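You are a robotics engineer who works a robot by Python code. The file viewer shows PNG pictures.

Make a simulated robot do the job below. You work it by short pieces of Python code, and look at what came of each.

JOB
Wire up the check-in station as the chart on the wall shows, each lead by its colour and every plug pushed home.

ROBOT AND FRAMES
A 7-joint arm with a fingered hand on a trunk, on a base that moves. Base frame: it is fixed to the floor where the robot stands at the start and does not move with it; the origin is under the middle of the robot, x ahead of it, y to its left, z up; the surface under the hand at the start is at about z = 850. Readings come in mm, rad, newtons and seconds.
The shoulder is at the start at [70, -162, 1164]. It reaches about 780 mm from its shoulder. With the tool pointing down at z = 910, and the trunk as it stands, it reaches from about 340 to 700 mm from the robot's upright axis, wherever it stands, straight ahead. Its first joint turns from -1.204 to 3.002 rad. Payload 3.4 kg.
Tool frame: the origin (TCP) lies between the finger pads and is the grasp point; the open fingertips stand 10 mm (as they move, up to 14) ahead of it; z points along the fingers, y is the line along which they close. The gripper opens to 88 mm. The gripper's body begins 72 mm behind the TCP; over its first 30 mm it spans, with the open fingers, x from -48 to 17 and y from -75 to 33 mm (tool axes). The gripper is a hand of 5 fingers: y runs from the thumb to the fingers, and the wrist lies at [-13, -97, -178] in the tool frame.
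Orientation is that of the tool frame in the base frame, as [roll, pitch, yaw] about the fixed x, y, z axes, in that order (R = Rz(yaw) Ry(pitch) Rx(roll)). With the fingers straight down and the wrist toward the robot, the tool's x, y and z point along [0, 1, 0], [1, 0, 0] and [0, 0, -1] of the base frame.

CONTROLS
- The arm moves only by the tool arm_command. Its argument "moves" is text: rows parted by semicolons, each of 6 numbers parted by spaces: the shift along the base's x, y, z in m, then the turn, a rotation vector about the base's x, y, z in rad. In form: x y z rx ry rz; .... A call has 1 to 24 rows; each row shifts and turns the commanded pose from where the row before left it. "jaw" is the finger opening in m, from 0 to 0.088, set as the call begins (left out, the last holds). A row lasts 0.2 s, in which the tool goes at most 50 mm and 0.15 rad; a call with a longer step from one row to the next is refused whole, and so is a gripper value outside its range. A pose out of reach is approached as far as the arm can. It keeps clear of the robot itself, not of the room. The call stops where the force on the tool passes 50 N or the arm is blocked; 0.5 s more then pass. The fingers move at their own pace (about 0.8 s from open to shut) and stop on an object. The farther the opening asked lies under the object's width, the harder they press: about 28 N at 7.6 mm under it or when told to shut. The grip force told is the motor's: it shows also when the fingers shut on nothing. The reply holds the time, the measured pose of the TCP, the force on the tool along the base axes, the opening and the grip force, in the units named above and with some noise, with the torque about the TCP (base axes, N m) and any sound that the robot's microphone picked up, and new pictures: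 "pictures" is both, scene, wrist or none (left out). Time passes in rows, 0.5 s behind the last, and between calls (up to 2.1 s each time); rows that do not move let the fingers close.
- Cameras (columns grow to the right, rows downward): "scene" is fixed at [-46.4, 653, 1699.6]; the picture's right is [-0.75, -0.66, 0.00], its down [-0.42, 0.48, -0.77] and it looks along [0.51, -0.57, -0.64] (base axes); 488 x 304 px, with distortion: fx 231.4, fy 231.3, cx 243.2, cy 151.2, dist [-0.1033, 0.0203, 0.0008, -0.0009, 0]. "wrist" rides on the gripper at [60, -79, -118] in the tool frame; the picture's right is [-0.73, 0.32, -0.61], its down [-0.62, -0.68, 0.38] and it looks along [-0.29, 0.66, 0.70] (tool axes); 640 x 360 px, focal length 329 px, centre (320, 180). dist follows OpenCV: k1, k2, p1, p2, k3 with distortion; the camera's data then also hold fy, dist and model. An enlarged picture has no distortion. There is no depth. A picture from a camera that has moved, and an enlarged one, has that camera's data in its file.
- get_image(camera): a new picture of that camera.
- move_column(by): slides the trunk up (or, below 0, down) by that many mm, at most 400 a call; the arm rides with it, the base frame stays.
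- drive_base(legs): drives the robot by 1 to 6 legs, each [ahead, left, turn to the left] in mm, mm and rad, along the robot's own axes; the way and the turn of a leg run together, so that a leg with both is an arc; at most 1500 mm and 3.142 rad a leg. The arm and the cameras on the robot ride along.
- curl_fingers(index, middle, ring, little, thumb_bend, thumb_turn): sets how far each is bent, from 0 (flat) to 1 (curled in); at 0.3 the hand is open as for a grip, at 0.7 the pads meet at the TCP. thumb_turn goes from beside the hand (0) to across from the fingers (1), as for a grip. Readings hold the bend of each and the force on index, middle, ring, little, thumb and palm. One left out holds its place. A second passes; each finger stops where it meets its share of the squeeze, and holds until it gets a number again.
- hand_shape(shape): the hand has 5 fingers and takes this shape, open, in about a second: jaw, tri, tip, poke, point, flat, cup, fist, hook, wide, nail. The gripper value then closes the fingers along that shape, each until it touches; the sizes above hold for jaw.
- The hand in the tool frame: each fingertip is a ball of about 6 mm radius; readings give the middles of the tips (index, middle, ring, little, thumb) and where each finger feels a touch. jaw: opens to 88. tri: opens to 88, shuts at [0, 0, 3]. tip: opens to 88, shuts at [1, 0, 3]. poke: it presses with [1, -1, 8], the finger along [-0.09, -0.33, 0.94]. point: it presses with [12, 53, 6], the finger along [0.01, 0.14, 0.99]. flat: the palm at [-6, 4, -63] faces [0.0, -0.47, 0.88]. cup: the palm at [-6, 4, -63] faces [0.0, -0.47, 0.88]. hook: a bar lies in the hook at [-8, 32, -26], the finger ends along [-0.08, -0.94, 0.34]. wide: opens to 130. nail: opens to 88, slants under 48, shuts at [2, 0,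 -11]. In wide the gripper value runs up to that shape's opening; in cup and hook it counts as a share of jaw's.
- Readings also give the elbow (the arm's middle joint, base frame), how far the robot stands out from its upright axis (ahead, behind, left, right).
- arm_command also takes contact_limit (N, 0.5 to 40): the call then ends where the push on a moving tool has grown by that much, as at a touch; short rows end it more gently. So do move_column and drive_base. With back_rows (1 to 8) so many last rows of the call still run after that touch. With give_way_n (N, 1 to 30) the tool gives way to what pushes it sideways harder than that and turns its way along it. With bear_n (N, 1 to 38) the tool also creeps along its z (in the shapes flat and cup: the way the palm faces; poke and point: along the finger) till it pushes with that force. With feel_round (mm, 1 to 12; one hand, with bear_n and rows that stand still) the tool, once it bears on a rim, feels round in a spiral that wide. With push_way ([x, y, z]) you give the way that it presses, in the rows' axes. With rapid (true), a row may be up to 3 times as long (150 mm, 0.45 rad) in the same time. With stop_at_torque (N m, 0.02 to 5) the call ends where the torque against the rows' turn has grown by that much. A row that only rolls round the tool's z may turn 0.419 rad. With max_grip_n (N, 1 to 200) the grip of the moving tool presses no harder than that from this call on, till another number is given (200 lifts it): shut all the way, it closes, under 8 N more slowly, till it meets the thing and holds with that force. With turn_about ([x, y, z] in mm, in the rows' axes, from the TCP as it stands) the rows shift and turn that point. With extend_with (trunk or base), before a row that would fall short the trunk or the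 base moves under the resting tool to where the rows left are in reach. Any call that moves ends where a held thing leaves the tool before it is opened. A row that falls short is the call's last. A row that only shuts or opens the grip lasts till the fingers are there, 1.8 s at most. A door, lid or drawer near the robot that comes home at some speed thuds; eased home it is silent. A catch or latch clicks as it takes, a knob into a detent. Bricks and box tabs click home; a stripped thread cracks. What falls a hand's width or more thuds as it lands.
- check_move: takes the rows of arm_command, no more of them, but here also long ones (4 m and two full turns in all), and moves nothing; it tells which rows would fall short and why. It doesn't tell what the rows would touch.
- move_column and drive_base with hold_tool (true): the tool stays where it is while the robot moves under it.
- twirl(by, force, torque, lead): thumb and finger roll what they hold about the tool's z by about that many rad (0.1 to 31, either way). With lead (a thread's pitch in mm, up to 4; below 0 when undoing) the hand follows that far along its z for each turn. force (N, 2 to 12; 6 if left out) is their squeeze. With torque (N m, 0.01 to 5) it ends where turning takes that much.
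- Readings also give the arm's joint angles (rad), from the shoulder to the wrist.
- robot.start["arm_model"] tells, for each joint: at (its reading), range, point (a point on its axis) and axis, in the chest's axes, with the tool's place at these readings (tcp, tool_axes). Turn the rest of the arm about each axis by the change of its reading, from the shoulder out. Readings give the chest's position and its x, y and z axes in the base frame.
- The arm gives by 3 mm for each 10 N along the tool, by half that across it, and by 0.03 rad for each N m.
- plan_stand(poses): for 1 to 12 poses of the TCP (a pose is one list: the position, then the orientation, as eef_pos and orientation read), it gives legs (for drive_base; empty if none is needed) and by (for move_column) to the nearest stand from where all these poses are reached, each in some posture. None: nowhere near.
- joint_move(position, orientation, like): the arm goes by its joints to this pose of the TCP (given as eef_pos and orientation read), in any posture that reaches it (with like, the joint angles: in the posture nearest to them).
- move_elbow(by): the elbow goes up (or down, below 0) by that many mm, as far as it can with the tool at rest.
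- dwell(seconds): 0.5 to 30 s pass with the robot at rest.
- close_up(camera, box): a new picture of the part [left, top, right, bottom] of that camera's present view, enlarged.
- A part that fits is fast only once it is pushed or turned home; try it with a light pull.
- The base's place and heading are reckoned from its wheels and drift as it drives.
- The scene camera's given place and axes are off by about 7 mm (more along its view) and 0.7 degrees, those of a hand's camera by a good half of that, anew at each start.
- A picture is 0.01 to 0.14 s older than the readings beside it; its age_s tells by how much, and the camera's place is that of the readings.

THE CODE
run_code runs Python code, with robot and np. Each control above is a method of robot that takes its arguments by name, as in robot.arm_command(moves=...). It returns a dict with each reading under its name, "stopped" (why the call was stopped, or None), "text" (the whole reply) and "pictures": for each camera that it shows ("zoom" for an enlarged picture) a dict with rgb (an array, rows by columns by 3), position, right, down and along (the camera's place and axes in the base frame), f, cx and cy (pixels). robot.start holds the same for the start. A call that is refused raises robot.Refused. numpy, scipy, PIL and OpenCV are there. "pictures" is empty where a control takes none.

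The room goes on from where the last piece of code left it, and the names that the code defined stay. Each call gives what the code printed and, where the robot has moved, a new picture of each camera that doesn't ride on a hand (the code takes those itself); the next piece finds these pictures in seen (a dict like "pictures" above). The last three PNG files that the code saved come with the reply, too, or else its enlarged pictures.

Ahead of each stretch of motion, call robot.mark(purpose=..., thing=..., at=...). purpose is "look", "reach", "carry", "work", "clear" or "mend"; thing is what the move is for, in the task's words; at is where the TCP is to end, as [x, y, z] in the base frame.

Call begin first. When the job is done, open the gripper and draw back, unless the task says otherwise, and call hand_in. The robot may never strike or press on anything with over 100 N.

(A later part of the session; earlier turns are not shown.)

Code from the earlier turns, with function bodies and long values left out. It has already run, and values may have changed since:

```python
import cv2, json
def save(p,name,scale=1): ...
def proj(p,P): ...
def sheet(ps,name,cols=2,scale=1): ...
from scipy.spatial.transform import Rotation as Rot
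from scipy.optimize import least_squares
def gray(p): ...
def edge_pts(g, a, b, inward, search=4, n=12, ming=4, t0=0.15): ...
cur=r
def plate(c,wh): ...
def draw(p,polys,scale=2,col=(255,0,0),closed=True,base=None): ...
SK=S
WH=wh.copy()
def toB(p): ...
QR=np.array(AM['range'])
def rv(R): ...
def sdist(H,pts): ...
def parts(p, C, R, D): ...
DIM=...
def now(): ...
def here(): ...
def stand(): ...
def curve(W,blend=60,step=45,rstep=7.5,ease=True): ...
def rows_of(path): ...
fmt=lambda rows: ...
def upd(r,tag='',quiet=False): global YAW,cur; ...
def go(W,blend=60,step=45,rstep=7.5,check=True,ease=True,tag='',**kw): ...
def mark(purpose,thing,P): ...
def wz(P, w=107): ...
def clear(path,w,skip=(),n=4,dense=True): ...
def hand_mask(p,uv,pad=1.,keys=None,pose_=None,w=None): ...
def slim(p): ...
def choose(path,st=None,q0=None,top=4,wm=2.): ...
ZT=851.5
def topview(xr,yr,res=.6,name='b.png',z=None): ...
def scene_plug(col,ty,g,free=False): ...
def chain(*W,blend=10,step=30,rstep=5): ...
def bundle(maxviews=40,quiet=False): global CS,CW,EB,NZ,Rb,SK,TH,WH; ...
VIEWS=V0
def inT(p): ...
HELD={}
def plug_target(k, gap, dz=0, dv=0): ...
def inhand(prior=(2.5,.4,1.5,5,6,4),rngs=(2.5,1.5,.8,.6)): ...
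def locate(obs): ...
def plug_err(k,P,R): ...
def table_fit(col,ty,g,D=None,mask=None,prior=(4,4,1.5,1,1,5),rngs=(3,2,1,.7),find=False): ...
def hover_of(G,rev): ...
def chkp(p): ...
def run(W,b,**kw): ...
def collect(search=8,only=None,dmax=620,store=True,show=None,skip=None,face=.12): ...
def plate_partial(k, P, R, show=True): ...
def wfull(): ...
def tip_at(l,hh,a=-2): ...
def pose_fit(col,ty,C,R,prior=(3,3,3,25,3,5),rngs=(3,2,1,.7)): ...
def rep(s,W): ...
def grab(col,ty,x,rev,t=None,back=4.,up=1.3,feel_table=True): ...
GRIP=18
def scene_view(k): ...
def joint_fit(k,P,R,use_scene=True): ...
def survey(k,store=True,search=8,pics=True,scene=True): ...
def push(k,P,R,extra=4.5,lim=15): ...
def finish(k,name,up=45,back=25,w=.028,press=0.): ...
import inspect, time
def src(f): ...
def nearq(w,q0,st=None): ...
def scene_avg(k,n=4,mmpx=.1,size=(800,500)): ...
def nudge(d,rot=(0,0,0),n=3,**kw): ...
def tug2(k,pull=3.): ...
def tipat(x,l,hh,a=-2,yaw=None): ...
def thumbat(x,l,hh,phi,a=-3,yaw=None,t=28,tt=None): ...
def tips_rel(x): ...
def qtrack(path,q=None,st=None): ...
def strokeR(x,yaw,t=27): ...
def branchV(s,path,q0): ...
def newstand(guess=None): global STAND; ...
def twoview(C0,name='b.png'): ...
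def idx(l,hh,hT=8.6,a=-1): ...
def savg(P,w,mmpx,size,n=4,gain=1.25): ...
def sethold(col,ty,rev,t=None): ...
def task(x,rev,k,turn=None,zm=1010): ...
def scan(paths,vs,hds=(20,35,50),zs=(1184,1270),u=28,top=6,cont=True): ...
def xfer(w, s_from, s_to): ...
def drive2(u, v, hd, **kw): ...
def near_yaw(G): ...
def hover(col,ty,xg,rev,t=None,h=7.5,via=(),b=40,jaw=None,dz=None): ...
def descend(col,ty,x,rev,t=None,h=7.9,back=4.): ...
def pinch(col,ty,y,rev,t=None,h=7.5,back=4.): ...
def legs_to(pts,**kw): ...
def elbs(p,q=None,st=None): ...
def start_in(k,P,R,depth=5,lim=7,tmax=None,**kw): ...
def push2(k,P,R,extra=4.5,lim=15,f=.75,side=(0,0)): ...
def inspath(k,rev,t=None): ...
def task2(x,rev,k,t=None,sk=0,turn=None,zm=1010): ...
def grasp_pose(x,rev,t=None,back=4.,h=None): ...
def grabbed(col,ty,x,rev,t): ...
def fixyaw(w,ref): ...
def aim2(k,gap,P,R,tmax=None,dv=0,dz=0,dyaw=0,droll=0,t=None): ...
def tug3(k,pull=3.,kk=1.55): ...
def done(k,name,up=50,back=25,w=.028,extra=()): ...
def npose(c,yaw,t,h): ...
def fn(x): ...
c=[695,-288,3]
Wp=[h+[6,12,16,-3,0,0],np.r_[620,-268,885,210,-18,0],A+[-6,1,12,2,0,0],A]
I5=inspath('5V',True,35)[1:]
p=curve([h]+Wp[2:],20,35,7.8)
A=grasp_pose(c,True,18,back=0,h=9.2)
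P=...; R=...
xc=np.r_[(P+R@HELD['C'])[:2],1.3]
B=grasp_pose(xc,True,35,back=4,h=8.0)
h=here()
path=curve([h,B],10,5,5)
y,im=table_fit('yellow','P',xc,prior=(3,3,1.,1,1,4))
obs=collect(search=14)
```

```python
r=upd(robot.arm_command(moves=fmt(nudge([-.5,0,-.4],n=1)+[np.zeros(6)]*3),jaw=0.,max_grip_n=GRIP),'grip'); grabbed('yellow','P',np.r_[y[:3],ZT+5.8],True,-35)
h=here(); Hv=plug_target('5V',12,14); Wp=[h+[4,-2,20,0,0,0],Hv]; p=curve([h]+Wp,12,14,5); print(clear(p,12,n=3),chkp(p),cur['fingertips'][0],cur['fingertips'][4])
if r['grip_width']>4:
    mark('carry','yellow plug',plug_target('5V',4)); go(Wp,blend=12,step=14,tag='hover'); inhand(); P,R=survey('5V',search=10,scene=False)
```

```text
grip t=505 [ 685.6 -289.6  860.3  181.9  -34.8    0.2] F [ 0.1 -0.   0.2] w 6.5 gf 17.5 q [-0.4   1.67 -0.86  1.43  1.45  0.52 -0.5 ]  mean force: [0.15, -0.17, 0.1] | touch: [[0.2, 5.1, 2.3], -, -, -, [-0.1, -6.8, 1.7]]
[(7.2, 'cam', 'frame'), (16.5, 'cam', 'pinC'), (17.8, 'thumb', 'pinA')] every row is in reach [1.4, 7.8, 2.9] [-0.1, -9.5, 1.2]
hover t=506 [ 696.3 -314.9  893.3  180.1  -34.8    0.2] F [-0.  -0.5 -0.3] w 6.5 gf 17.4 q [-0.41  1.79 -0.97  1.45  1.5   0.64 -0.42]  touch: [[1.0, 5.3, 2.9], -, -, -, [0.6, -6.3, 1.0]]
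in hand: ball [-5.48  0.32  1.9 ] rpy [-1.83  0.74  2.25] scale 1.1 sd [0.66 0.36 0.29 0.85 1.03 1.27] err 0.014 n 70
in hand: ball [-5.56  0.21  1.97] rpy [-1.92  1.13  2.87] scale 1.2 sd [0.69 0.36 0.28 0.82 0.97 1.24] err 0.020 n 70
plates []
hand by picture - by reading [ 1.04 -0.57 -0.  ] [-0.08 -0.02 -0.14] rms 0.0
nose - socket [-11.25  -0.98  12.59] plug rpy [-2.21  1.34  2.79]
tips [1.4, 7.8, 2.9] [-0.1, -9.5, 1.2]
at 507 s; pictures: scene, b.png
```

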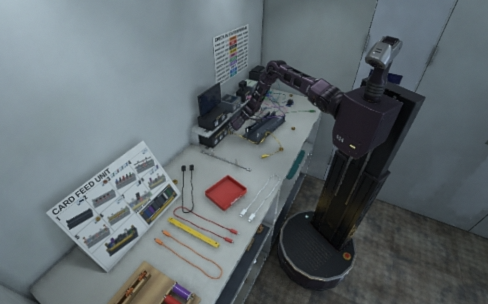

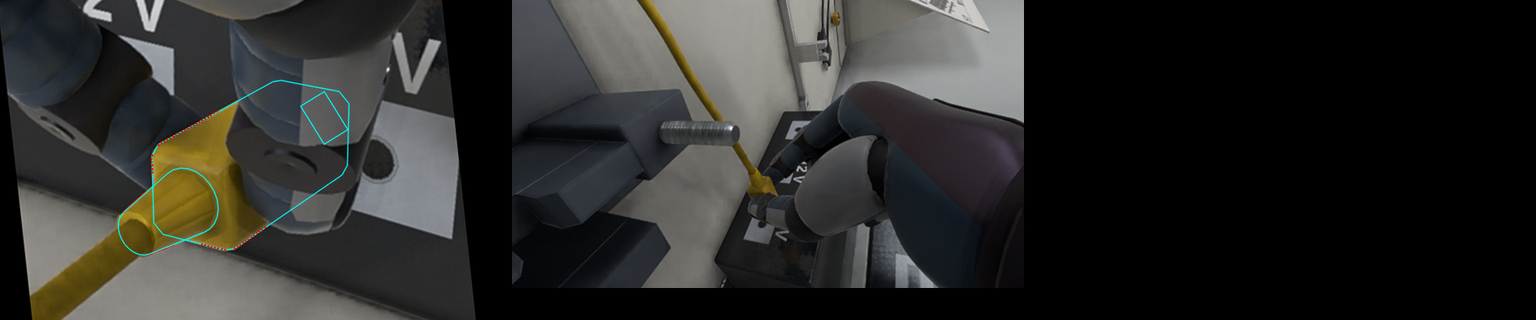

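```python
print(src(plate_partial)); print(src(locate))
ims=[]
for k in ('5V','19V','sV'):
    try:
        z=wz(SK[k],107); pb=toB(z); a=np.linspace(0,2*np.pi,24); circ=SK[k]+np.c_[0*a,3.3*np.cos(a),3.3*np.sin(a)]
        ims.append(draw(pb,[proj(pb,plate(SK[k],WH)),proj(pb,circ)],1))
    except Exception as e: print(k,e)
sheet(ims,'a.png',2)
```

```text
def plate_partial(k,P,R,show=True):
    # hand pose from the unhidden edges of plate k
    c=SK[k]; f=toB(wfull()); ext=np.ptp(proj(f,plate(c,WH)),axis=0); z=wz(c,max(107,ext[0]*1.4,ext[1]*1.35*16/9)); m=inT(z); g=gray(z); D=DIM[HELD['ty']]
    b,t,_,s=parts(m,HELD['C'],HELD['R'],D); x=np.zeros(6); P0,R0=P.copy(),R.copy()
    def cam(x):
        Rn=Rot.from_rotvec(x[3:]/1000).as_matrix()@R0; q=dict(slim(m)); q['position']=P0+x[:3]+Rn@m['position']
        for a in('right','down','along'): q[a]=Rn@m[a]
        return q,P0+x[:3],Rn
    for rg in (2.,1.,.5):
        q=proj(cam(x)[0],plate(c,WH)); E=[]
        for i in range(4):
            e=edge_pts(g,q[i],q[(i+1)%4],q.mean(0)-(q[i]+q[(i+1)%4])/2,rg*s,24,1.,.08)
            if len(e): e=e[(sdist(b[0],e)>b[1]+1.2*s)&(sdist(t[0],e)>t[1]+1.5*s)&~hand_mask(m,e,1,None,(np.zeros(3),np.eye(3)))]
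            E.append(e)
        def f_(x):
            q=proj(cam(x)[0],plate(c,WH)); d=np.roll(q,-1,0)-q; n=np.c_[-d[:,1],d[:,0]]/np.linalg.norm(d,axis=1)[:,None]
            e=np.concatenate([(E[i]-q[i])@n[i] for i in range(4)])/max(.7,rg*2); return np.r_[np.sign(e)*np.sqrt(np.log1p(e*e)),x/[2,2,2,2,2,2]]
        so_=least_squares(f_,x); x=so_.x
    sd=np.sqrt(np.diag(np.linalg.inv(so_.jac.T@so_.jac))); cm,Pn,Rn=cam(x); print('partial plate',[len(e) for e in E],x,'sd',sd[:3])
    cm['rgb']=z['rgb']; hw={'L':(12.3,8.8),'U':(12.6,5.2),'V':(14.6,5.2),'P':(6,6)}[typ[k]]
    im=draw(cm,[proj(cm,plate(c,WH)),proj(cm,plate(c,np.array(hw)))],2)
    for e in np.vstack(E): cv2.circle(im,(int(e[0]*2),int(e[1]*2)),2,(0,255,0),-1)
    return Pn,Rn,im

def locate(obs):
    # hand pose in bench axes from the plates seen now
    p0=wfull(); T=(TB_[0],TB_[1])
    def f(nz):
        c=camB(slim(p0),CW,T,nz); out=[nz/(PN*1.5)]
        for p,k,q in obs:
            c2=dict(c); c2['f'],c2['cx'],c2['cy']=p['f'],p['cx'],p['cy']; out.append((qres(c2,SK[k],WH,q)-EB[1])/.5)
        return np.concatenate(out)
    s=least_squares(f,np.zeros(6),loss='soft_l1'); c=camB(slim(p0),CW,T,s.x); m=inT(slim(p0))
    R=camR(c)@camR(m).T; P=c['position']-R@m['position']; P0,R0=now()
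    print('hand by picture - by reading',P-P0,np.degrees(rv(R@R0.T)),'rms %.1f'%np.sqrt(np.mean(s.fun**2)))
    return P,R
at 507 s; pictures: a.png
```

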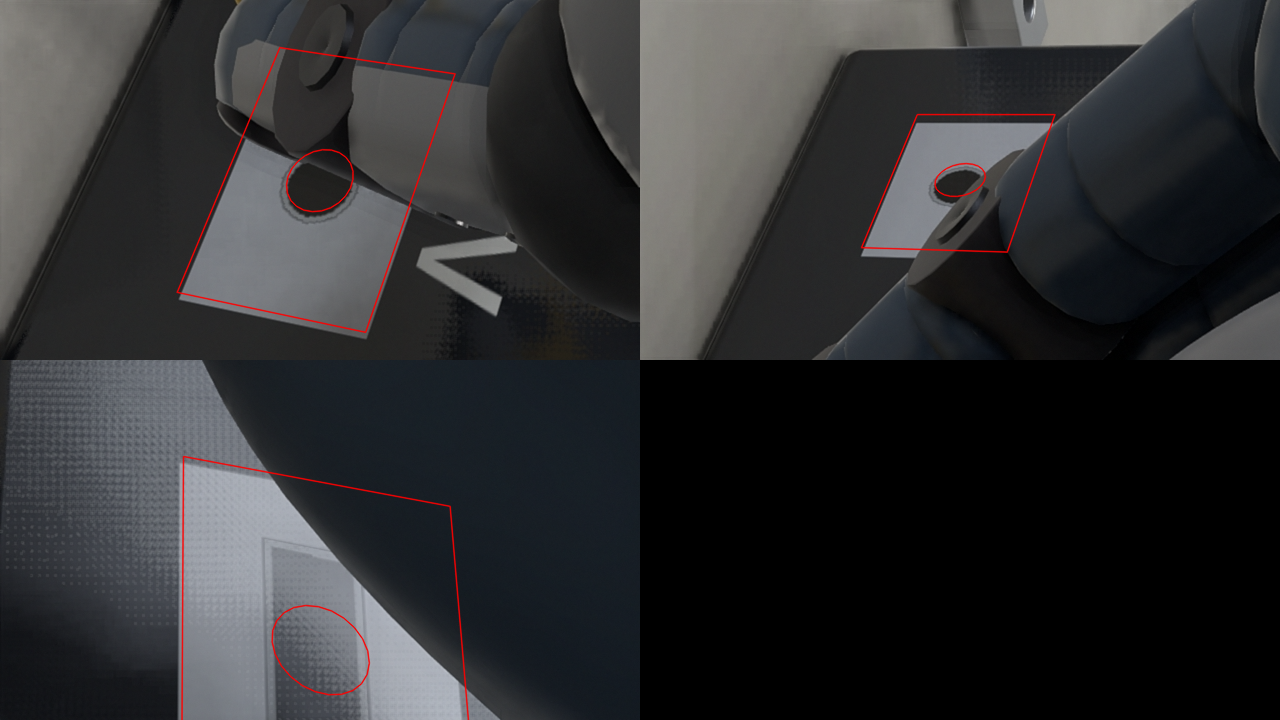

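```python
def plates_partial(ks,P,R,rgs=(2.,1.,.5),pm=2.):
    f=toB(wfull()); D=DIM[HELD['ty']]; V=[]
    for k in ks:
        c=SK[k]; ext=np.ptp(proj(f,plate(c,WH)),axis=0); z=wz(c,max(107,ext[0]*1.4,ext[1]*1.35*16/9)); m=inT(z); b,t,_,s=parts(m,HELD['C'],HELD['R'],D)
        V.append((c,z,m,gray(z),b,t,s,m['f']/np.linalg.norm(c-f['position'])))
    x=np.zeros(6); P0,R0=P.copy(),R.copy()
    def cam(m,x):
        Rn=Rot.from_rotvec(x[3:]/1000).as_matrix()@R0; q=dict(slim(m)); q['position']=P0+x[:3]+Rn@m['position']
        for a in('right','down','along'): q[a]=Rn@m[a]
        return q,P0+x[:3],Rn
    for rg in rgs:
        EE=[]
        for c,z,m,g,b,t,s,sc in V:
            q=proj(cam(m,x)[0],plate(c,WH)); E=[]
            for i in range(4):
                e=edge_pts(g,q[i],q[(i+1)%4],q.mean(0)-(q[i]+q[(i+1)%4])/2,rg*sc,24,1.,.08)
                if len(e): e=e[(sdist(b[0],e)>b[1]+1.2*s)&(sdist(t[0],e)>t[1]+1.5*s)&~hand_mask(m,e,1,None,(np.zeros(3),np.eye(3)))&(e[:,0]>3)&(e[:,0]<637)&(e[:,1]>3)&(e[:,1]<357)]
                E.append(e.reshape(-1,2))
            EE.append(E)
        def f_(x):
            out=[x/[pm,pm,pm,2,2,2]]
            for (c,z,m,g,b,t,s,sc),E in zip(V,EE):
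                q=proj(cam(m,x)[0],plate(c,WH)); d=np.roll(q,-1,0)-q; n=np.c_[-d[:,1],d[:,0]]/np.linalg.norm(d,axis=1)[:,None]
                e=np.concatenate([(E[i]-q[i])@n[i] for i in range(4)])/max(.7,rg*2); out.append(np.sign(e)*np.sqrt(np.log1p(e*e))*.7)
            return np.concatenate(out)
        so_=least_squares(f_,x); x=so_.x
    sd=np.sqrt(np.diag(np.linalg.inv(so_.jac.T@so_.jac))); ims=[]
    for (c,z,m,g,b,t,s,sc),E in zip(V,EE):
        cm,Pn,Rn=cam(m,x); cm['rgb']=z['rgb']; im=draw(cm,[proj(cm,plate(c,WH))],1)
        for e in np.vstack(E): cv2.circle(im,(int(e[0]),int(e[1])),1,(0,255,0),-1)
        ims.append(im)
    print('plates',[[len(e) for e in E] for E in EE],'hand-reading',Pn-now()[0],x[3:],'sd',sd[:3]); return Pn,Rn,ims
P,R,ims=plates_partial(['5V','19V','sV'],*now()); plug_err('5V',P,R); sheet(ims,'a.png',2)
```

```text
plates [[11, 24, 16, 0], [1, 8, 24, 24], [5, 0, 13, 0]] hand-reading [-0.18 -0.55  0.25] [-0.14 -0.05 -1.07] sd [0.09 0.05 0.11]
nose - socket [-12.47  -0.91  12.84] plug rpy [-2.14  1.35  2.87]
at 507 s; pictures: a.png
```

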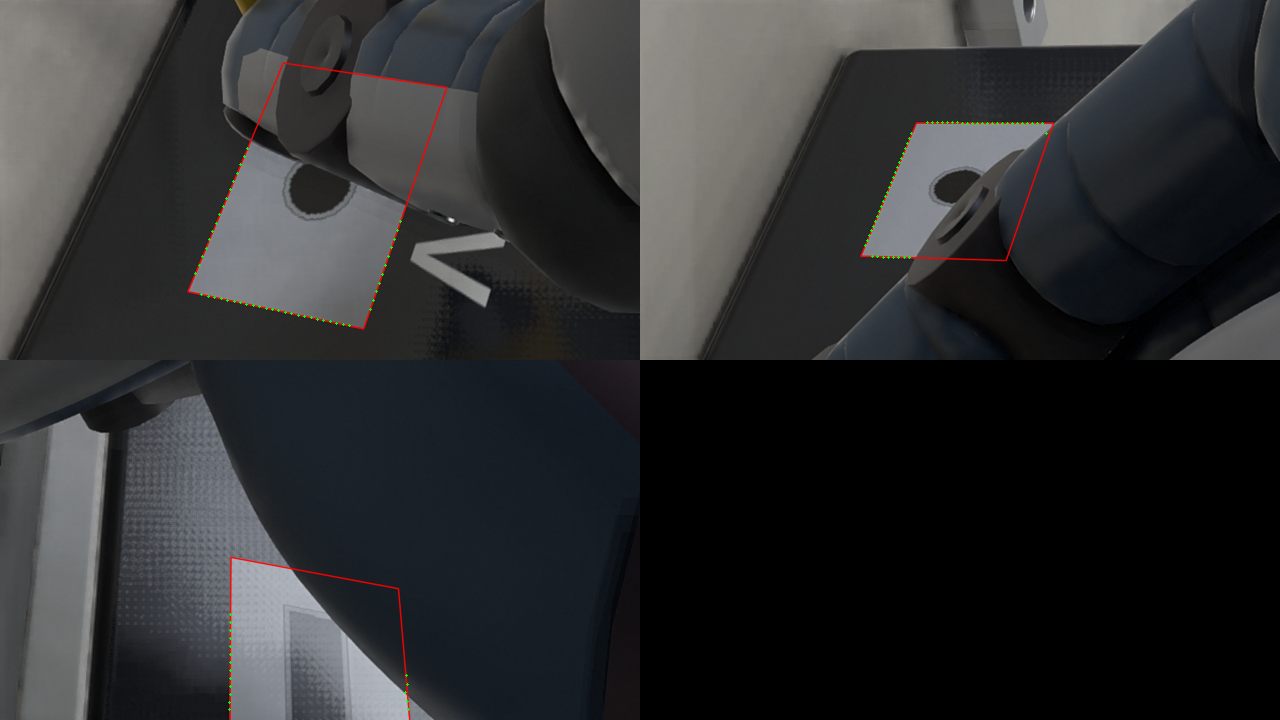

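```python
def survey2(k,ks,scene=True):
    im=inhand(); P,R,pi=plates_partial(ks,*now()); e,Rp=plug_err(k,P,R); ims=[im,pi[0]]
    if scene and abs(e[2])<8:
        P,R,im,im3=joint_fit(k,P,R); plug_err(k,P,R); ims=[im,pi[0],im3]
    ft=cur['fingertips']; print('tips',ft[0],ft[4]); sheet(ims,'b.png',3,.8); return P,R
A=aim2('5V',4,P,R,tmax=-34); go([A+[-3,0,4,0,0,0],A],blend=5,step=8,tag='line up'); P,R=survey2('5V',['5V','19V','sV'])
```

```text
line up t=508 [ 704.1 -312.1  879.9  177.   -36.3   -2.1] F [ 0.  -0.7 -0.6] w 6.0 gf 18.5 q [-0.39  1.72 -0.94  1.41  1.56  0.62 -0.48]  touch: [[1.3, 4.7, 2.7], -, -, -, [1.3, -6.5, 1.7]]
in hand: ball [-5.68  0.04  1.68] rpy [-0.11  1.88  1.08] scale 1.0 sd [0.71 0.35 0.28 0.85 0.98 1.3 ] err 0.017 n 74
plates [[5, 24, 11, 0], [8, 1, 16, 24], [0, 0, 9, 0]] hand-reading [-0.49 -0.81 -0.11] [-0.93  0.03  1.13] sd [0.12 0.05 0.1 ]
nose - socket [-4.99 -0.56 -1.08] plug rpy [ 1.94  0.51 -1.85]
joint: change [ 0.12 -0.3   0.25  0.09 -1.56 -1.99] scale 0.7 grow -0.02 dP [ 0.02 -0.01  0.02] n 75 25
nose - socket [-4.91 -1.74 -0.19] plug rpy [ 2.   -1.02 -3.87]
tips [1.4, 7.8, 2.9] [1.4, -9.7, 2.3]
at 508 s; pictures: scene, b.png
```

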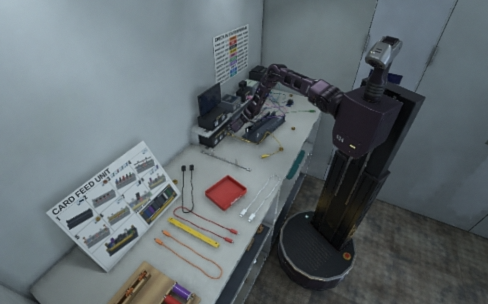

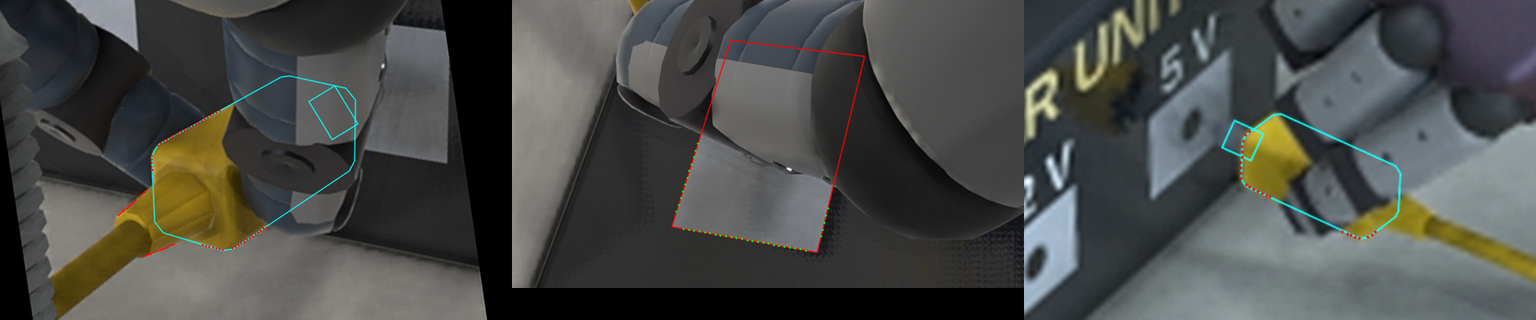

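```python
v=savg(SK['5V']-[10,0,0],20,.07,(700,500),8,gain=1.8); Pn=P+R@(HELD['C']+HELD['R'][:,0]*(29.65/2+9.5)); Pb=P+R@(HELD['C']+HELD['R'][:,0]*(29.65/2))
im=v['rgb'].copy()
for X_,col_ in ((Pn,(255,0,0)),(Pb,(0,255,0)),(SK['5V'],(0,255,255))): uv=proj(v,X_); cv2.circle(im,(int(uv[0]),int(uv[1])),4,col_,-1)
sheet([v,im],'a.png',2); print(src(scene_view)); print(v['right'],v['down'])
```

```text
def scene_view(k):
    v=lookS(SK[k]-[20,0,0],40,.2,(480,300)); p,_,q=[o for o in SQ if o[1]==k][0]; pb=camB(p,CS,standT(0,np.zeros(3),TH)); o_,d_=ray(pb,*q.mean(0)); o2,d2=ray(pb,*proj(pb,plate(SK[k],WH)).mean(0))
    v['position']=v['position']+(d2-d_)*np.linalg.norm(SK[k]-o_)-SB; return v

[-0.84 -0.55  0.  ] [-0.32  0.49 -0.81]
at 508 s; pictures: a.png
```

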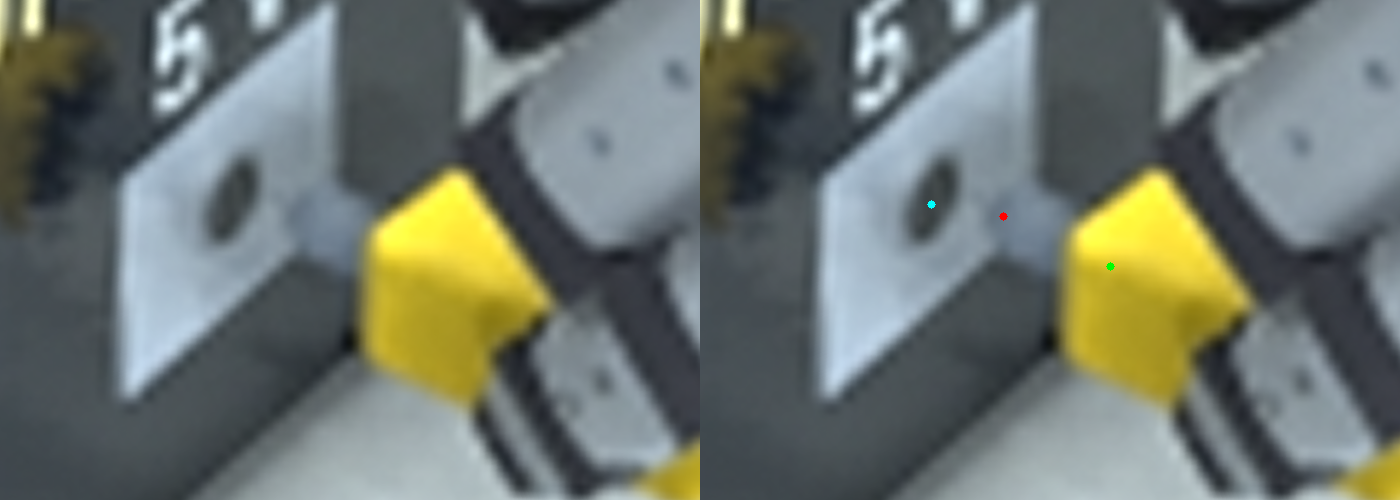

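```python
def start2(k,P,R,ks,depth=5,lim=6,**kw):
    mark('work','%s plug into its socket'%HELD['col'],plug_target(k,-DIM[HELD['ty']][4]))
    e,_=plug_err(k,P,R); g=min(-e[0]-.5,2.); A=aim2(k,g,P,R,**kw); B=aim2(k,-depth,P,R,**kw); h=here()
    n=2 if np.abs(A-h)[1:].max()>1 else 1
    path=np.vstack([np.linspace(h,A,n+1),np.linspace(A,B,5)[1:]])
    r=upd(robot.arm_command(moves=fmt(rows_of(path)),contact_limit=lim),'start')
    return survey2(k,ks)
P,R=start2('5V',P,R,['5V','19V','sV'],tmax=-34,dv=-.3,dyaw=-1,droll=-1)
```

```text
nose - socket [-4.91 -1.74 -0.19] plug rpy [ 2.   -1.02 -3.87]
start t=509 [ 712.4 -310.7  882.1  179.8  -35.2   -1.1] F [-6.   0.5  0. ] w 6.5 gf 18.1 q [-0.41  1.7  -0.88  1.32  1.34  0.59 -0.3 ]  touch: [[0.8, 6.9, 3.4], -, -, -, [2.0, -5.6, 1.8]]
in hand: ball [-4.25  0.04  1.78] rpy [ 0.87  1.53 -1.43] scale 0.8 sd [0.65 0.36 0.28 0.9  1.06 1.42] err 0.029 n 80
plates [[5, 24, 10, 0], [11, 13, 24, 24], [2, 0, 7, 0]] hand-reading [ 0.61 -1.14 -1.51] [-1.62 -0.16  0.32] sd [0.11 0.05 0.09]
nose - socket [ 2.58  0.6  -0.55] plug rpy [ 1.89  1.29 -1.55]
joint: change [ 0.63  0.1  -0.06  0.06 -1.39 -1.79] scale 0.9 grow 0.03 dP [ 0.04  0.04 -0.01] n 84 26
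nose - socket [ 3.22 -0.06 -0.07] plug rpy [ 1.91 -0.07 -3.36]
tips [1.4, 7.8, 2.9] [1.7, -9.8, 1.6]
at 509 s; pictures: scene, b.png
```

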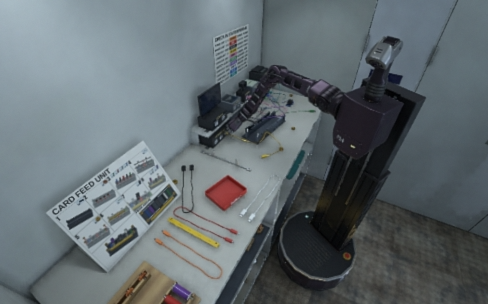

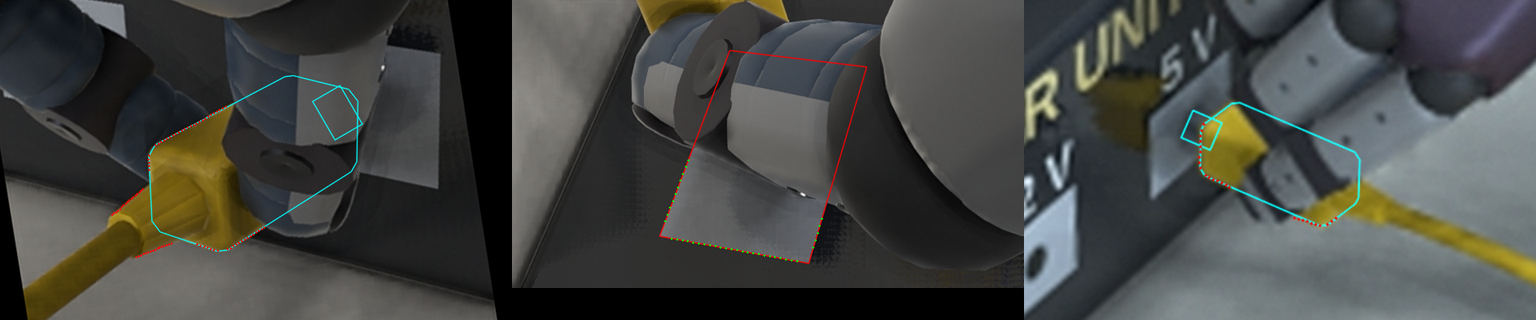

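```python
upd(robot.arm_command(moves=fmt(nudge([2,-1.0,0],n=2)+nudge([9,0,0],n=6)),contact_limit=12),'push'); P,R=survey2('5V',['5V','19V','sV'])
```

```text
push t=511 [ 719.8 -312.6  881.9  180.   -35.    -1.1] F [-15.2   0.6  -0.4] w 6.5 gf 17.7 q [-0.41  1.67 -0.85  1.26  1.24  0.58 -0.21]  touch: [[1.1, 5.1, 2.4], -, -, -, [1.5, -5.7, 1.9]] | heard: snap
in hand: ball [-2.87  0.22  1.78] rpy [0.3  1.54 0.77] scale 0.7 sd [0.61 0.36 0.28 0.85 1.07 1.36] err 0.020 n 82
plates [[0, 24, 7, 0], [24, 24, 24, 24], [5, 0, 6, 0]] hand-reading [ 0.12 -0.94 -0.83] [ 0.08 -0.55 -0.25] sd [0.11 0.06 0.08]
nose - socket [ 8.08 -0.1  -0.15] plug rpy [1.36 1.55 0.74]
joint: change [ 0.86  0.34 -0.27  0.11 -0.92 -1.14] scale 1.1 grow 0.05 dP [ 0.04  0.04 -0.02] n 85 25
nose - socket [ 8.97 -0.2  -0.07] plug rpy [ 1.46  0.64 -0.41]
tips [1.4, 7.8, 2.9] [1.7, -9.8, 1.6]
at 511 s; pictures: scene, b.png
```

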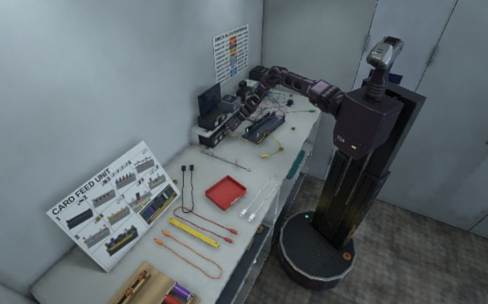

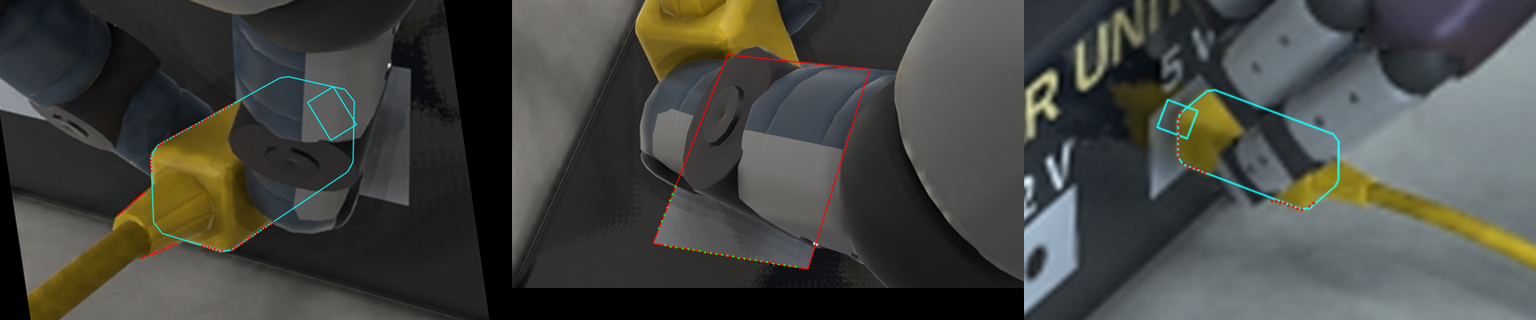

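```python
F=tug3('5V',pull=3.5); P,R=survey2('5V',['5V','19V','sV']); e,_=plug_err('5V',P,R)
if e[0]>8: done('5V','yellow plug',up=60,back=22,w=.026)
```

```text
pull t=512 [ 715.2 -311.8  879.8  179.8  -35.4   -1.1] F [ 3.9 -1.2 -1.3] w 6.2 gf 18.3 q [-0.4   1.7  -0.89  1.32  1.35  0.6  -0.3 ]  touch: [[0.8, 6.4, 4.0], -, -, -, [-1.0, -5.6, 2.4]]
pull 3.9 N
in hand: ball [-4.7   0.25  1.09] rpy [-2.7   1.92  1.99] scale 0.5 sd [0.63 0.36 0.28 0.88 0.82 1.07] err 0.017 n 68
plates [[3, 6, 8, 0], [15, 2, 22, 1], [5, 0, 6, 0]] hand-reading [1.17 1.28 0.4 ] [-1.33 -0.24 -0.18] sd [0.12 0.11 0.09]
nose - socket [7.57 3.07 0.16] plug rpy [-1.68  1.47  1.83]
joint: change [ 0.15 -0.35  0.26 -0.3  -1.53 -2.12] scale 0.4 grow -0.18 dP [ 0.07 -0.08  0.14] n 73 21
nose - socket [7.82 1.77 1.24] plug rpy [-1.98 -0.1  -0.27]
tips [1.4, 7.8, 2.9] [-0.9, -10.2, 2.2]
nose - socket [7.82 1.77 1.24] plug rpy [-1.98 -0.1  -0.27]
at 512 s; pictures: scene, a.png, b.png
```

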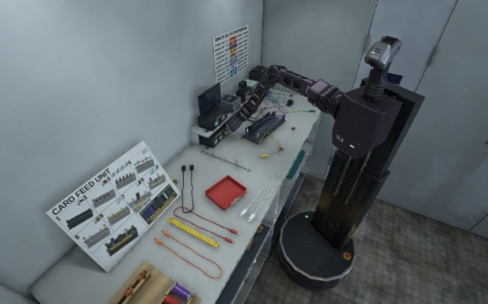

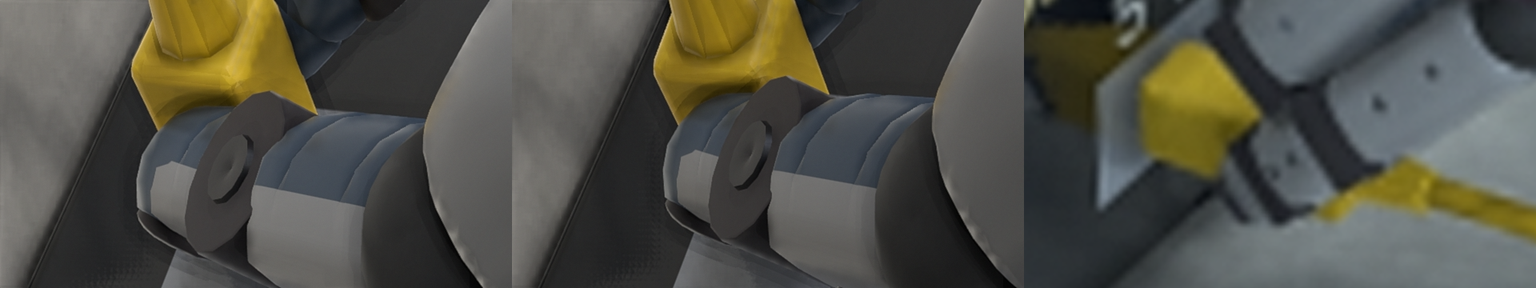

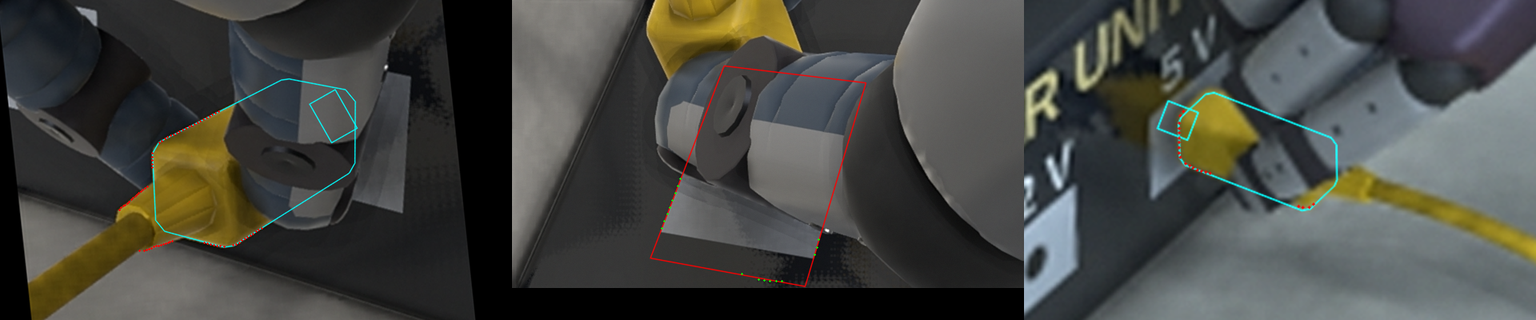

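```python
plates_partial.__defaults__=((3.6,1.5,.8,.5),2.)
done('5V','yellow plug',up=60,back=22,w=.026)
topview((300,860),(-480,480),.7,'a.png');
```

```text
release t=515 [ 691.3 -312.4  939.9  179.8  -35.4   -1.1] F [-0.5 -1.1  1.4] w 27.6 gf 0.1 q [-0.35  1.94 -1.09  1.58  1.57  0.72 -0.41]  
plates ['19V', '12V']
hand by picture - by reading [ 1.15 -0.17 -0.39] [-0.05  0.06  0.03] rms 0.5
5V body front - plate [-0.42  0.05  0.01] rpy [-4.35  1.2   0.98] err 0.042 n 140
at 515 s; pictures: scene, b.png, a.png
```

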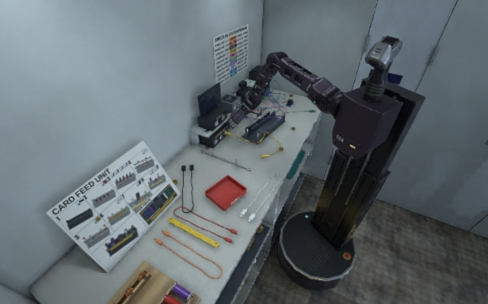

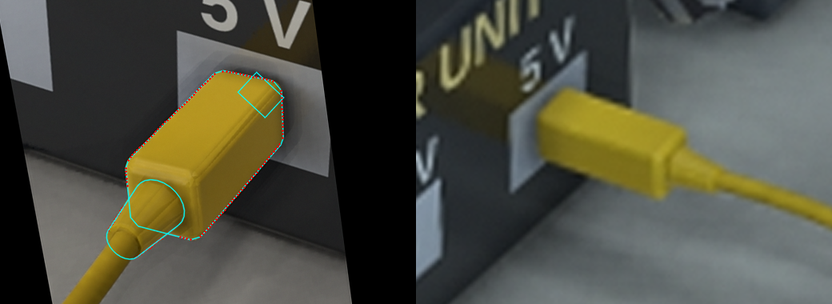

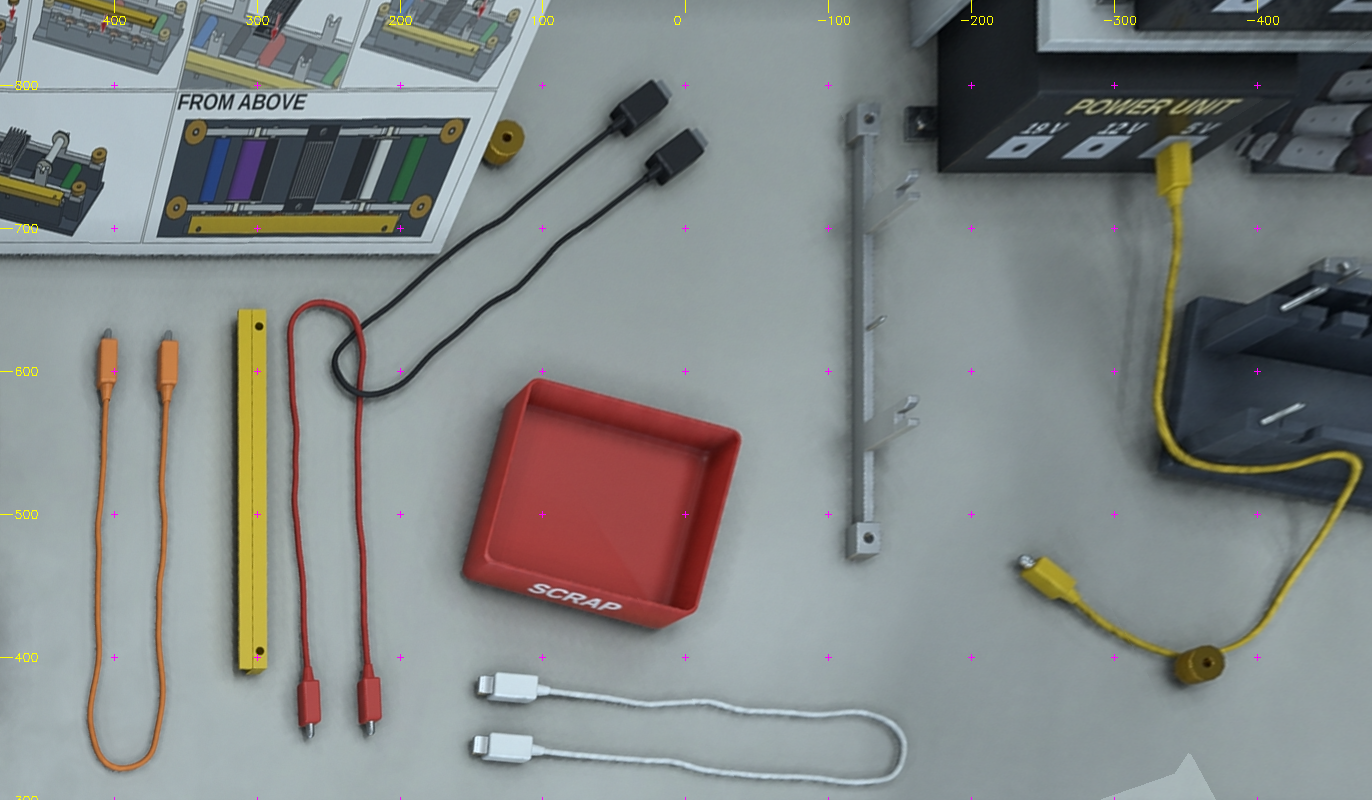

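```python
X={}
for c,col,ty,g in [('r1','red','P',[366,265,180]),('r2','red','P',[368,222,180]),('k1','black','V',[778,34,-53]),('k2','black','V',[745,9,-53]),('y1','yellow','P',[453,-250,55]),('o1','orange','P',[603,407,0]),('o2','orange','P',[603,364,0]),('w1','white','U',[378,122,88]),('w2','white','U',[335,127,88])]:
    x,ims,e,n=scene_plug(col,ty,g); X[c]=np.array(x[:3]); print(c,X[c],'%.2f'%e,n)
def gpath(x,rev,t=None,up=110): G=grasp_pose(x,rev,t,h=7.4); return np.array([hover_of(G,rev),G,G+[0,0,up,0,0,0]])
for rev in (True,False):
    print('r1',rev,clear(gpath(X['r1'],rev),25,n=2)); scan([gpath(X['r1'],rev)],(0,100,200,300,400,500),(0,30,60),(1249,),u=20,top=6)
    print('19V',rev); scan([inspath('19V',rev)],(-250,-150,-50,50,150),(15,30,45,60),(1249,),u=26,top=6)
```

```text
r1 [366.89 265.6  182.36] 0.04 48
r2 [368.86 223.5  182.29] 0.05 48
k1 [781.42  35.51 -53.47] 0.03 58
k2 [747.54  10.87 -53.4 ] 0.05 59
y1 [ 453.68 -249.66   52.51] 0.06 50
o1 [603.07 406.21  -1.63] 0.04 51
o2 [601.88 364.07  -1.71] 0.05 51
w1 [377.74 123.74  85.15] 0.04 46
w2 [335.9  127.53  85.13] 0.03 46
r1 True [(8.9, 'thumb', 'ybar'), (14.8, 'ttip', 'ybar')]
(500, 60, 1249) [(0.33, [-0.3, 1.9, -1.2, 2.0, 1.6, -0.8, 2.5])]
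(300, 60, 1249) [(0.29, [1.5, -0.1, 2.3, 2.1, -2.1, -0.9, 0.9])]
(500, 30, 1249) [(0.25, [1.5, -0.1, 2.3, 2.0, 0.8, 0.6, -2.4])]
(400, 60, 1249) [(0.24, [-0.9, 2.1, -0.6, 2.1, 1.9, -0.8, 2.6])]
(200, 60, 1249) [(0.17, [1.6, -0.2, 2.4, 1.9, -2.3, -1.0, 1.3])]
(100, 60, 1249) [(0.09, [1.6, -0.3, 2.4, 1.6, -2.4, -1.3, 1.6])]
19V True
(-250, 30, 1249) [(1.05, [1.1, 1.0, -1.5, 1.4, 1.3, -0.4, -0.8])]
(-150, 30, 1249) [(1.04, [1.0, 1.2, -1.5, 1.4, -1.2, 0.3, 1.6])]
(-250, 45, 1249) [(0.98, [0.8, 1.4, -1.3, 1.5, 1.3, -0.2, -0.7])]
(-150, 45, 1249) [(0.87, [-0.3, 1.5, -0.4, 1.5, -0.4, 0.2, 1.0])]
(-50, 30, 1249) [(0.85, [1.0, 1.4, -1.5, 1.3, -0.5, 0.5, 1.0])]
(-150, 15, 1249) [(0.83, [1.2, 0.8, -1.7, 1.2, 2.0, -0.4, -1.5])]
r1 False [(8.4, 'curl', 'ybar'), (11.9, 'index', 'ybar')]
(0, 30, 1249) [(0.69, [1.2, 0.5, -1.8, 1.3, 2.2, -0.7, -0.5])]
(100, 30, 1249) [(0.63, [1.3, 0.8, -1.9, 1.6, 2.2, -0.6, -0.6])]
(0, 60, 1249) [(0.55, [1.1, 1.2, -1.7, 1.7, 2.2, -0.5, -0.5])]
(200, 0, 1249) [(0.54, [1.4, 0.3, -2.0, 1.4, -0.7, 0.8, 2.3])]
(300, 0, 1249) [(0.49, [1.4, 0.5, -2.1, 1.5, -0.7, 0.9, 2.1])]
(200, 30, 1249) [(0.47, [1.3, 1.0, -2.0, 1.8, 2.3, -0.6, -0.8])]
19V False
(150, 45, 1249) [(0.7, [1.0, 0.5, 1.9, 1.4, -0.9, -0.7, 0.5])]
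(-50, 60, 1249) [(0.68, [1.1, 0.3, 1.9, 1.6, -1.1, -0.7, 0.8])]
(50, 45, 1249) [(0.65, [1.2, 0.2, 1.9, 1.5, -1.0, -0.6, 0.5])]
(150, 30, 1249) [(0.64, [1.3, 0.2, 1.9, 1.3, -1.1, -0.5, 0.4])]
(50, 60, 1249) [(0.63, [0.9, 0.5, 1.9, 1.5, -0.8, -0.8, 0.6])]
(150, 60, 1249) [(0.57, [0.4, 1.8, -1.9, 1.3, -2.3, 0.4, 0.2])]
at 515 s; pictures: 2437_zoom.png, 2438_zoom.png, 2439_zoom.png
```

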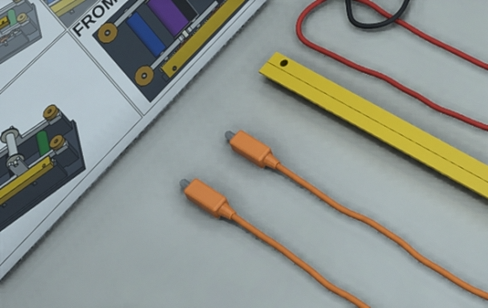

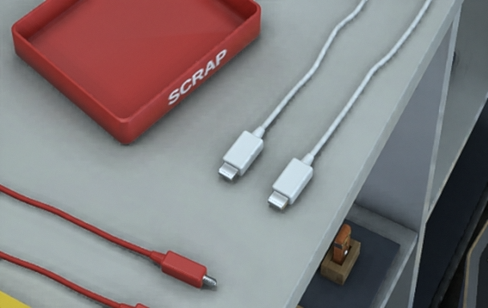

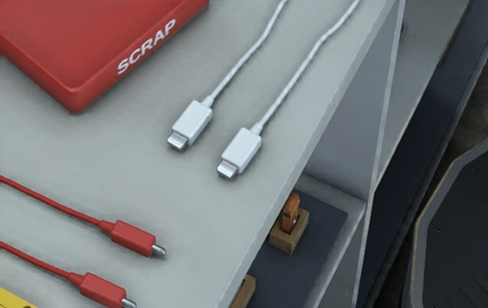

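```python
t0=time.time()
for turn in (182,-178):
    T=task2(X['r1'],False,'19V',turn=turn,zm=1020); print(turn,T[[1,3]].round(0).tolist()); scan([T],(0,75,150,225),(15,30,45,60),(1184,1249),u=24,top=5)
Tk=task2(X['k1'],True,'sV'); Tk[3,0]=690; print(clear(Tk[:2],34,n=3)); scan([Tk],(-250,-175,-100,-25,50),(15,30,45),(1184,1249),u=26,top=6)
print(time.time()-t0,cur['joint angles'])
```

```text
182 [[372.0, 266.0, 861.0, 182.0, 30.0, 0.0], [528.0, 28.0, 1020.0, 91.0, 30.0, 0.0]]
(225, 30, 1249) [(0.39, [1.4, 1.1, -2.1, 1.8, 2.4, -0.6, -0.9])]
(225, 30, 1184) [(0.32, [1.6, 1.2, -2.2, 2.0, 2.3, -0.7, -0.7])]
(150, 30, 1249) [(0.25, [1.5, 0.8, -2.2, 1.7, 2.6, -0.5, -0.9])]
(225, 45, 1249) [(0.24, [1.2, 1.5, -2.0, 1.9, -0.8, 0.6, 2.2])]
(150, 15, 1249) [(0.23, [1.5, 0.5, -2.2, 1.5, 2.6, -0.6, -0.9])]
-178 [[372.0, 266.0, 861.0, -178.0, 30.0, 0.0], [528.0, 28.0, 1020.0, -89.0, 30.0, 0.0]]
(150, 60, 1249) [(0.18, [-0.7, 1.7, -0.2, 2.0, -0.4, 0.4, 1.9])]
(225, 45, 1249) [(0.12, [0.3, 1.4, -1.0, 1.9, -0.9, 0.7, 2.3])]
(225, 60, 1184) [(0.08, [2.0, 0.6, 2.3, 2.1, 1.3, 1.3, 0.4])]
(75, 60, 1249) [(0.07, [1.4, 1.4, -2.1, 1.9, -0.7, 0.4, 2.4])]
(150, 60, 1184) [(0.06, [1.9, 0.4, 2.4, 2.1, 1.5, 1.4, 0.5])]
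[(26.9, 'curl', 'table'), (45.5, 'cam', 'tray'), (49.1, 'index', 'nut4')]
(-100, 45, 1249) [(0.51, [1.3, 0.7, -2.0, 0.9, 0.8, -0.8, 0.8])]
(-100, 30, 1184) [(0.45, [1.5, 0.3, -2.1, 0.6, 1.1, -0.8, 0.5])]
(-175, 45, 1184) [(0.42, [1.5, 0.5, -2.1, 0.7, 1.0, -0.8, 0.6])]
(-100, 45, 1184) [(0.42, [1.5, 0.8, -2.1, 1.0, 0.8, -0.9, 0.7])]
(-25, 30, 1184) [(0.23, [1.6, 0.5, -2.3, 1.0, 1.0, -0.7, 0.8])]
(-25, 45, 1184) [(0.16, [1.7, 0.9, -2.4, 1.3, 0.8, -0.8, 0.9])]
17.87946081161499 [-0.346, 1.943, -1.094, 1.58, 1.571, 0.717, -0.408]
at 515 s; pictures: none, as the robot has not moved
```

```python
T=task2(X['r1'],False,'19V',turn=182,zm=1020); st=stand(); h=here(); U=h+[-70,0,110,0,10,0]
Ur=T[0]+[25,-20,110,0,0,0]; Tt=np.vstack([Ur,T]); Tt[4,:2]=[560,40]
for S1 in [(24,225,30,1247),(24,260,33,1247),(24,200,25,1247),(24,240,38,1247)]:
    w=xfer(U,st,S1); q0=qtrack(np.linspace(h,U,4))[-1]; print(S1,w.round(0)); qs=choose(chain(*Tt),S1,q0,top=3)
```

```text
(24, 225, 30, 1247) [ 513. -119. 1049.  148.  -25.   -1.]
0 [ 1.45  1.28 -1.76  1.93  2.25 -0.98 -0.6 ] m 0.42 dq 1.9 off 164 zmin 883 elb z 1219 v -157 [(-11.3, 'itip', 'tray')]
1 [ 0.78  1.23 -0.94  1.93  2.05 -1.18 -0.45] m 0.23 dq 2.1 off 144 zmin 896 elb z 1171 v -144 [(1.0, 'itip', 'tray')]
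2 [ 1.89  1.21 -2.31  1.93 -0.68  0.85  2.38] m 0.16 dq 2.5 off 104 zmin 973 elb z 1224 v -163 [(76.9, 'ttip', 'tray')]
(24, 260, 33, 1247) [ 530.  -58. 1049.  151.  -25.   -1.]
out of reach
(24, 200, 25, 1247) [ 481. -186. 1049.  143.  -25.   -1.]
0 [ 1.5   1.07 -1.8   1.86  2.26 -0.94 -0.56] m 0.32 dq 1.9 off 182 zmin 863 elb z 1202 v -202 [(-22.8, 'index', 'tray')]
1 [ 0.89  1.01 -0.98  1.86  1.95 -1.25 -0.35] m 0.17 dq 2.2 off 165 zmin 874 elb z 1144 v -194 [(-20.1, 'itip', 'tray')]
(24, 240, 38, 1247) [ 556.  -33. 1049.  156.  -25.   -1.]
0 [ 0.7   1.53 -1.01  1.99  2.24 -1.02 -0.64] m 0.30 dq 1.9 off 125 zmin 923 elb z 1229 v -88 [(27.2, 'itip', 'tray')]
1 [-0.    1.43 -0.22  1.99  2.14 -1.12 -0.56] m 0.29 dq 2.0 off 119 zmin 916 elb z 1199 v -71 [(19.6, 'itip', 'tray')]
2 [ 1.95  1.52 -2.31  1.99  2.3  -0.97 -0.69] m 0.26 dq 2.3 off 162 zmin 890 elb z 1232 v -121 [(-4.4, 'itip', 'tray')]
at 515 s; pictures: none, as the robot has not moved
```

```python
U=h+[-75,0,180,0,12,0]; Ur=T[0]+[30,-25,150,0,0,0]; Tt[0]=Ur; pth=chain(*Tt)
for S1 in [(24,205,32,1247),(24,190,35,1247),(24,205,38,1247)]:
    q0=qtrack(np.linspace(h,U,5))[-1]; print(S1); qs=choose(pth,S1,q0,top=2)
    for q in qs: Q=qtrack(pth,q,S1); print('   track m',np.min(np.minimum(Q-QR[:,0],QR[:,1]-Q),0).round(2),Q[-1].round(2))
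```

```text
(24, 205, 32, 1247)
0 [ 1.52  1.31 -1.7   1.95  2.26 -1.04 -0.5 ] m 0.36 dq 2.1 off 201 zmin 913 elb z 1228 v -173 [(19.3, 'itip', 'tray')]
1 [ 0.81  1.24 -0.84  1.95  2.07 -1.25 -0.34] m 0.17 dq 2.3 off 175 zmin 929 elb z 1179 v -155 [(34.0, 'itip', 'tray')]
   track m [1.2  0.58 0.07 0.4  0.6  0.35 0.23] [ 1.32  1.15 -2.48  0.75  1.24 -0.56  2.61]
   track m [0.   0.09 1.4  0.4  0.   0.17 1.22] [-1.15  2.27 -0.71  1.34  2.86  0.18  1.69]
(24, 190, 35, 1247)
0 [ 1.27  1.35 -1.41  1.97  2.2  -1.07 -0.42] m 0.30 dq 2.1 off 187 zmin 927 elb z 1223 v -168 [(33.0, 'itip', 'tray')]
1 [ 1.93  1.31 -2.19  1.97  2.37 -0.93 -0.57] m 0.30 dq 2.2 off 214 zmin 897 elb z 1232 v -183 [(3.4, 'itip', 'tray')]
   track m [1.31 0.54 0.13 0.37 0.66 0.33 0.21] [ 1.33  1.23 -2.44  0.84  1.14 -0.6   2.69]
   track m [0.   0.27 0.   0.37 0.41 0.08 0.88] [ 2.97  2.29 -2.57  1.22  0.13 -1.08  1.86]
(24, 205, 38, 1247)
0 [ 0.93  1.46 -1.07  2.    2.21 -1.1  -0.46] m 0.30 dq 2.1 off 165 zmin 948 elb z 1224 v -130 [(52.4, 'itip', 'tray')]
1 [ 1.93  1.45 -2.15  2.    2.31 -1.   -0.55] m 0.30 dq 2.2 off 203 zmin 912 elb z 1235 v -159 [(17.6, 'itip', 'tray')]
   track m [0.   0.22 1.08 0.36 0.   0.32 1.2 ] [-1.15  2.15 -0.76  1.3   2.86  0.19  1.7 ]
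   track m [0.   0.3  0.   0.36 0.39 0.16 0.85] [ 2.97  2.24 -2.57  1.07  0.15 -1.03  1.87]
at 515 s; pictures: none, as the robot has not moved
```

```python
mark('reach','red plug',T[1]); go([h+[-30,0,50,0,2,0],U],blend=40,step=45,tag='up'); drive2(22,198,34)
qs=choose(pth,top=3); save(wfull(),'a.png'); print(here())
```

```text
up t=517 [ 615.4 -312.2 1118.   179.9  -23.7   -1. ] F [ 0.5  0.1 -0.3] w 27.6 gf 0.0 q [-0.27  2.57 -1.39  1.92  1.26  0.99  0.16]  
drive t=520 [ 508.5 -107.9 1120.3  152.6  -23.2   -1.1] F [-0.9 -0.3  0.1] w 27.6 gf 0.0 q [-0.28  2.57 -1.39  1.92  1.25  1.    0.18]  
stand [  -6.9  188.8   35.  1246.9]
0 [ 1.7   1.28 -1.91  1.82  2.36 -1.04 -0.59] m 0.37 dq 2.0 off 218 zmin 904 elb z 1231 v -179 [(9.6, 'itip', 'tray')]
1 [ 0.99  1.26 -1.04  1.82  2.14 -1.23 -0.43] m 0.19 dq 2.2 off 185 zmin 932 elb z 1196 v -160 [(37.3, 'itip', 'tray')]
2 [ 1.98  1.23 -2.28  1.82 -0.65  0.97  2.44] m 0.15 dq 2.3 off 116 zmin 1000 elb z 1231 v -184 [(108.1, 'curl', 'tray')]
[ 508.47 -107.9  1120.3   152.64  -23.21   -1.08]
at 520 s; pictures: scene, a.png
```

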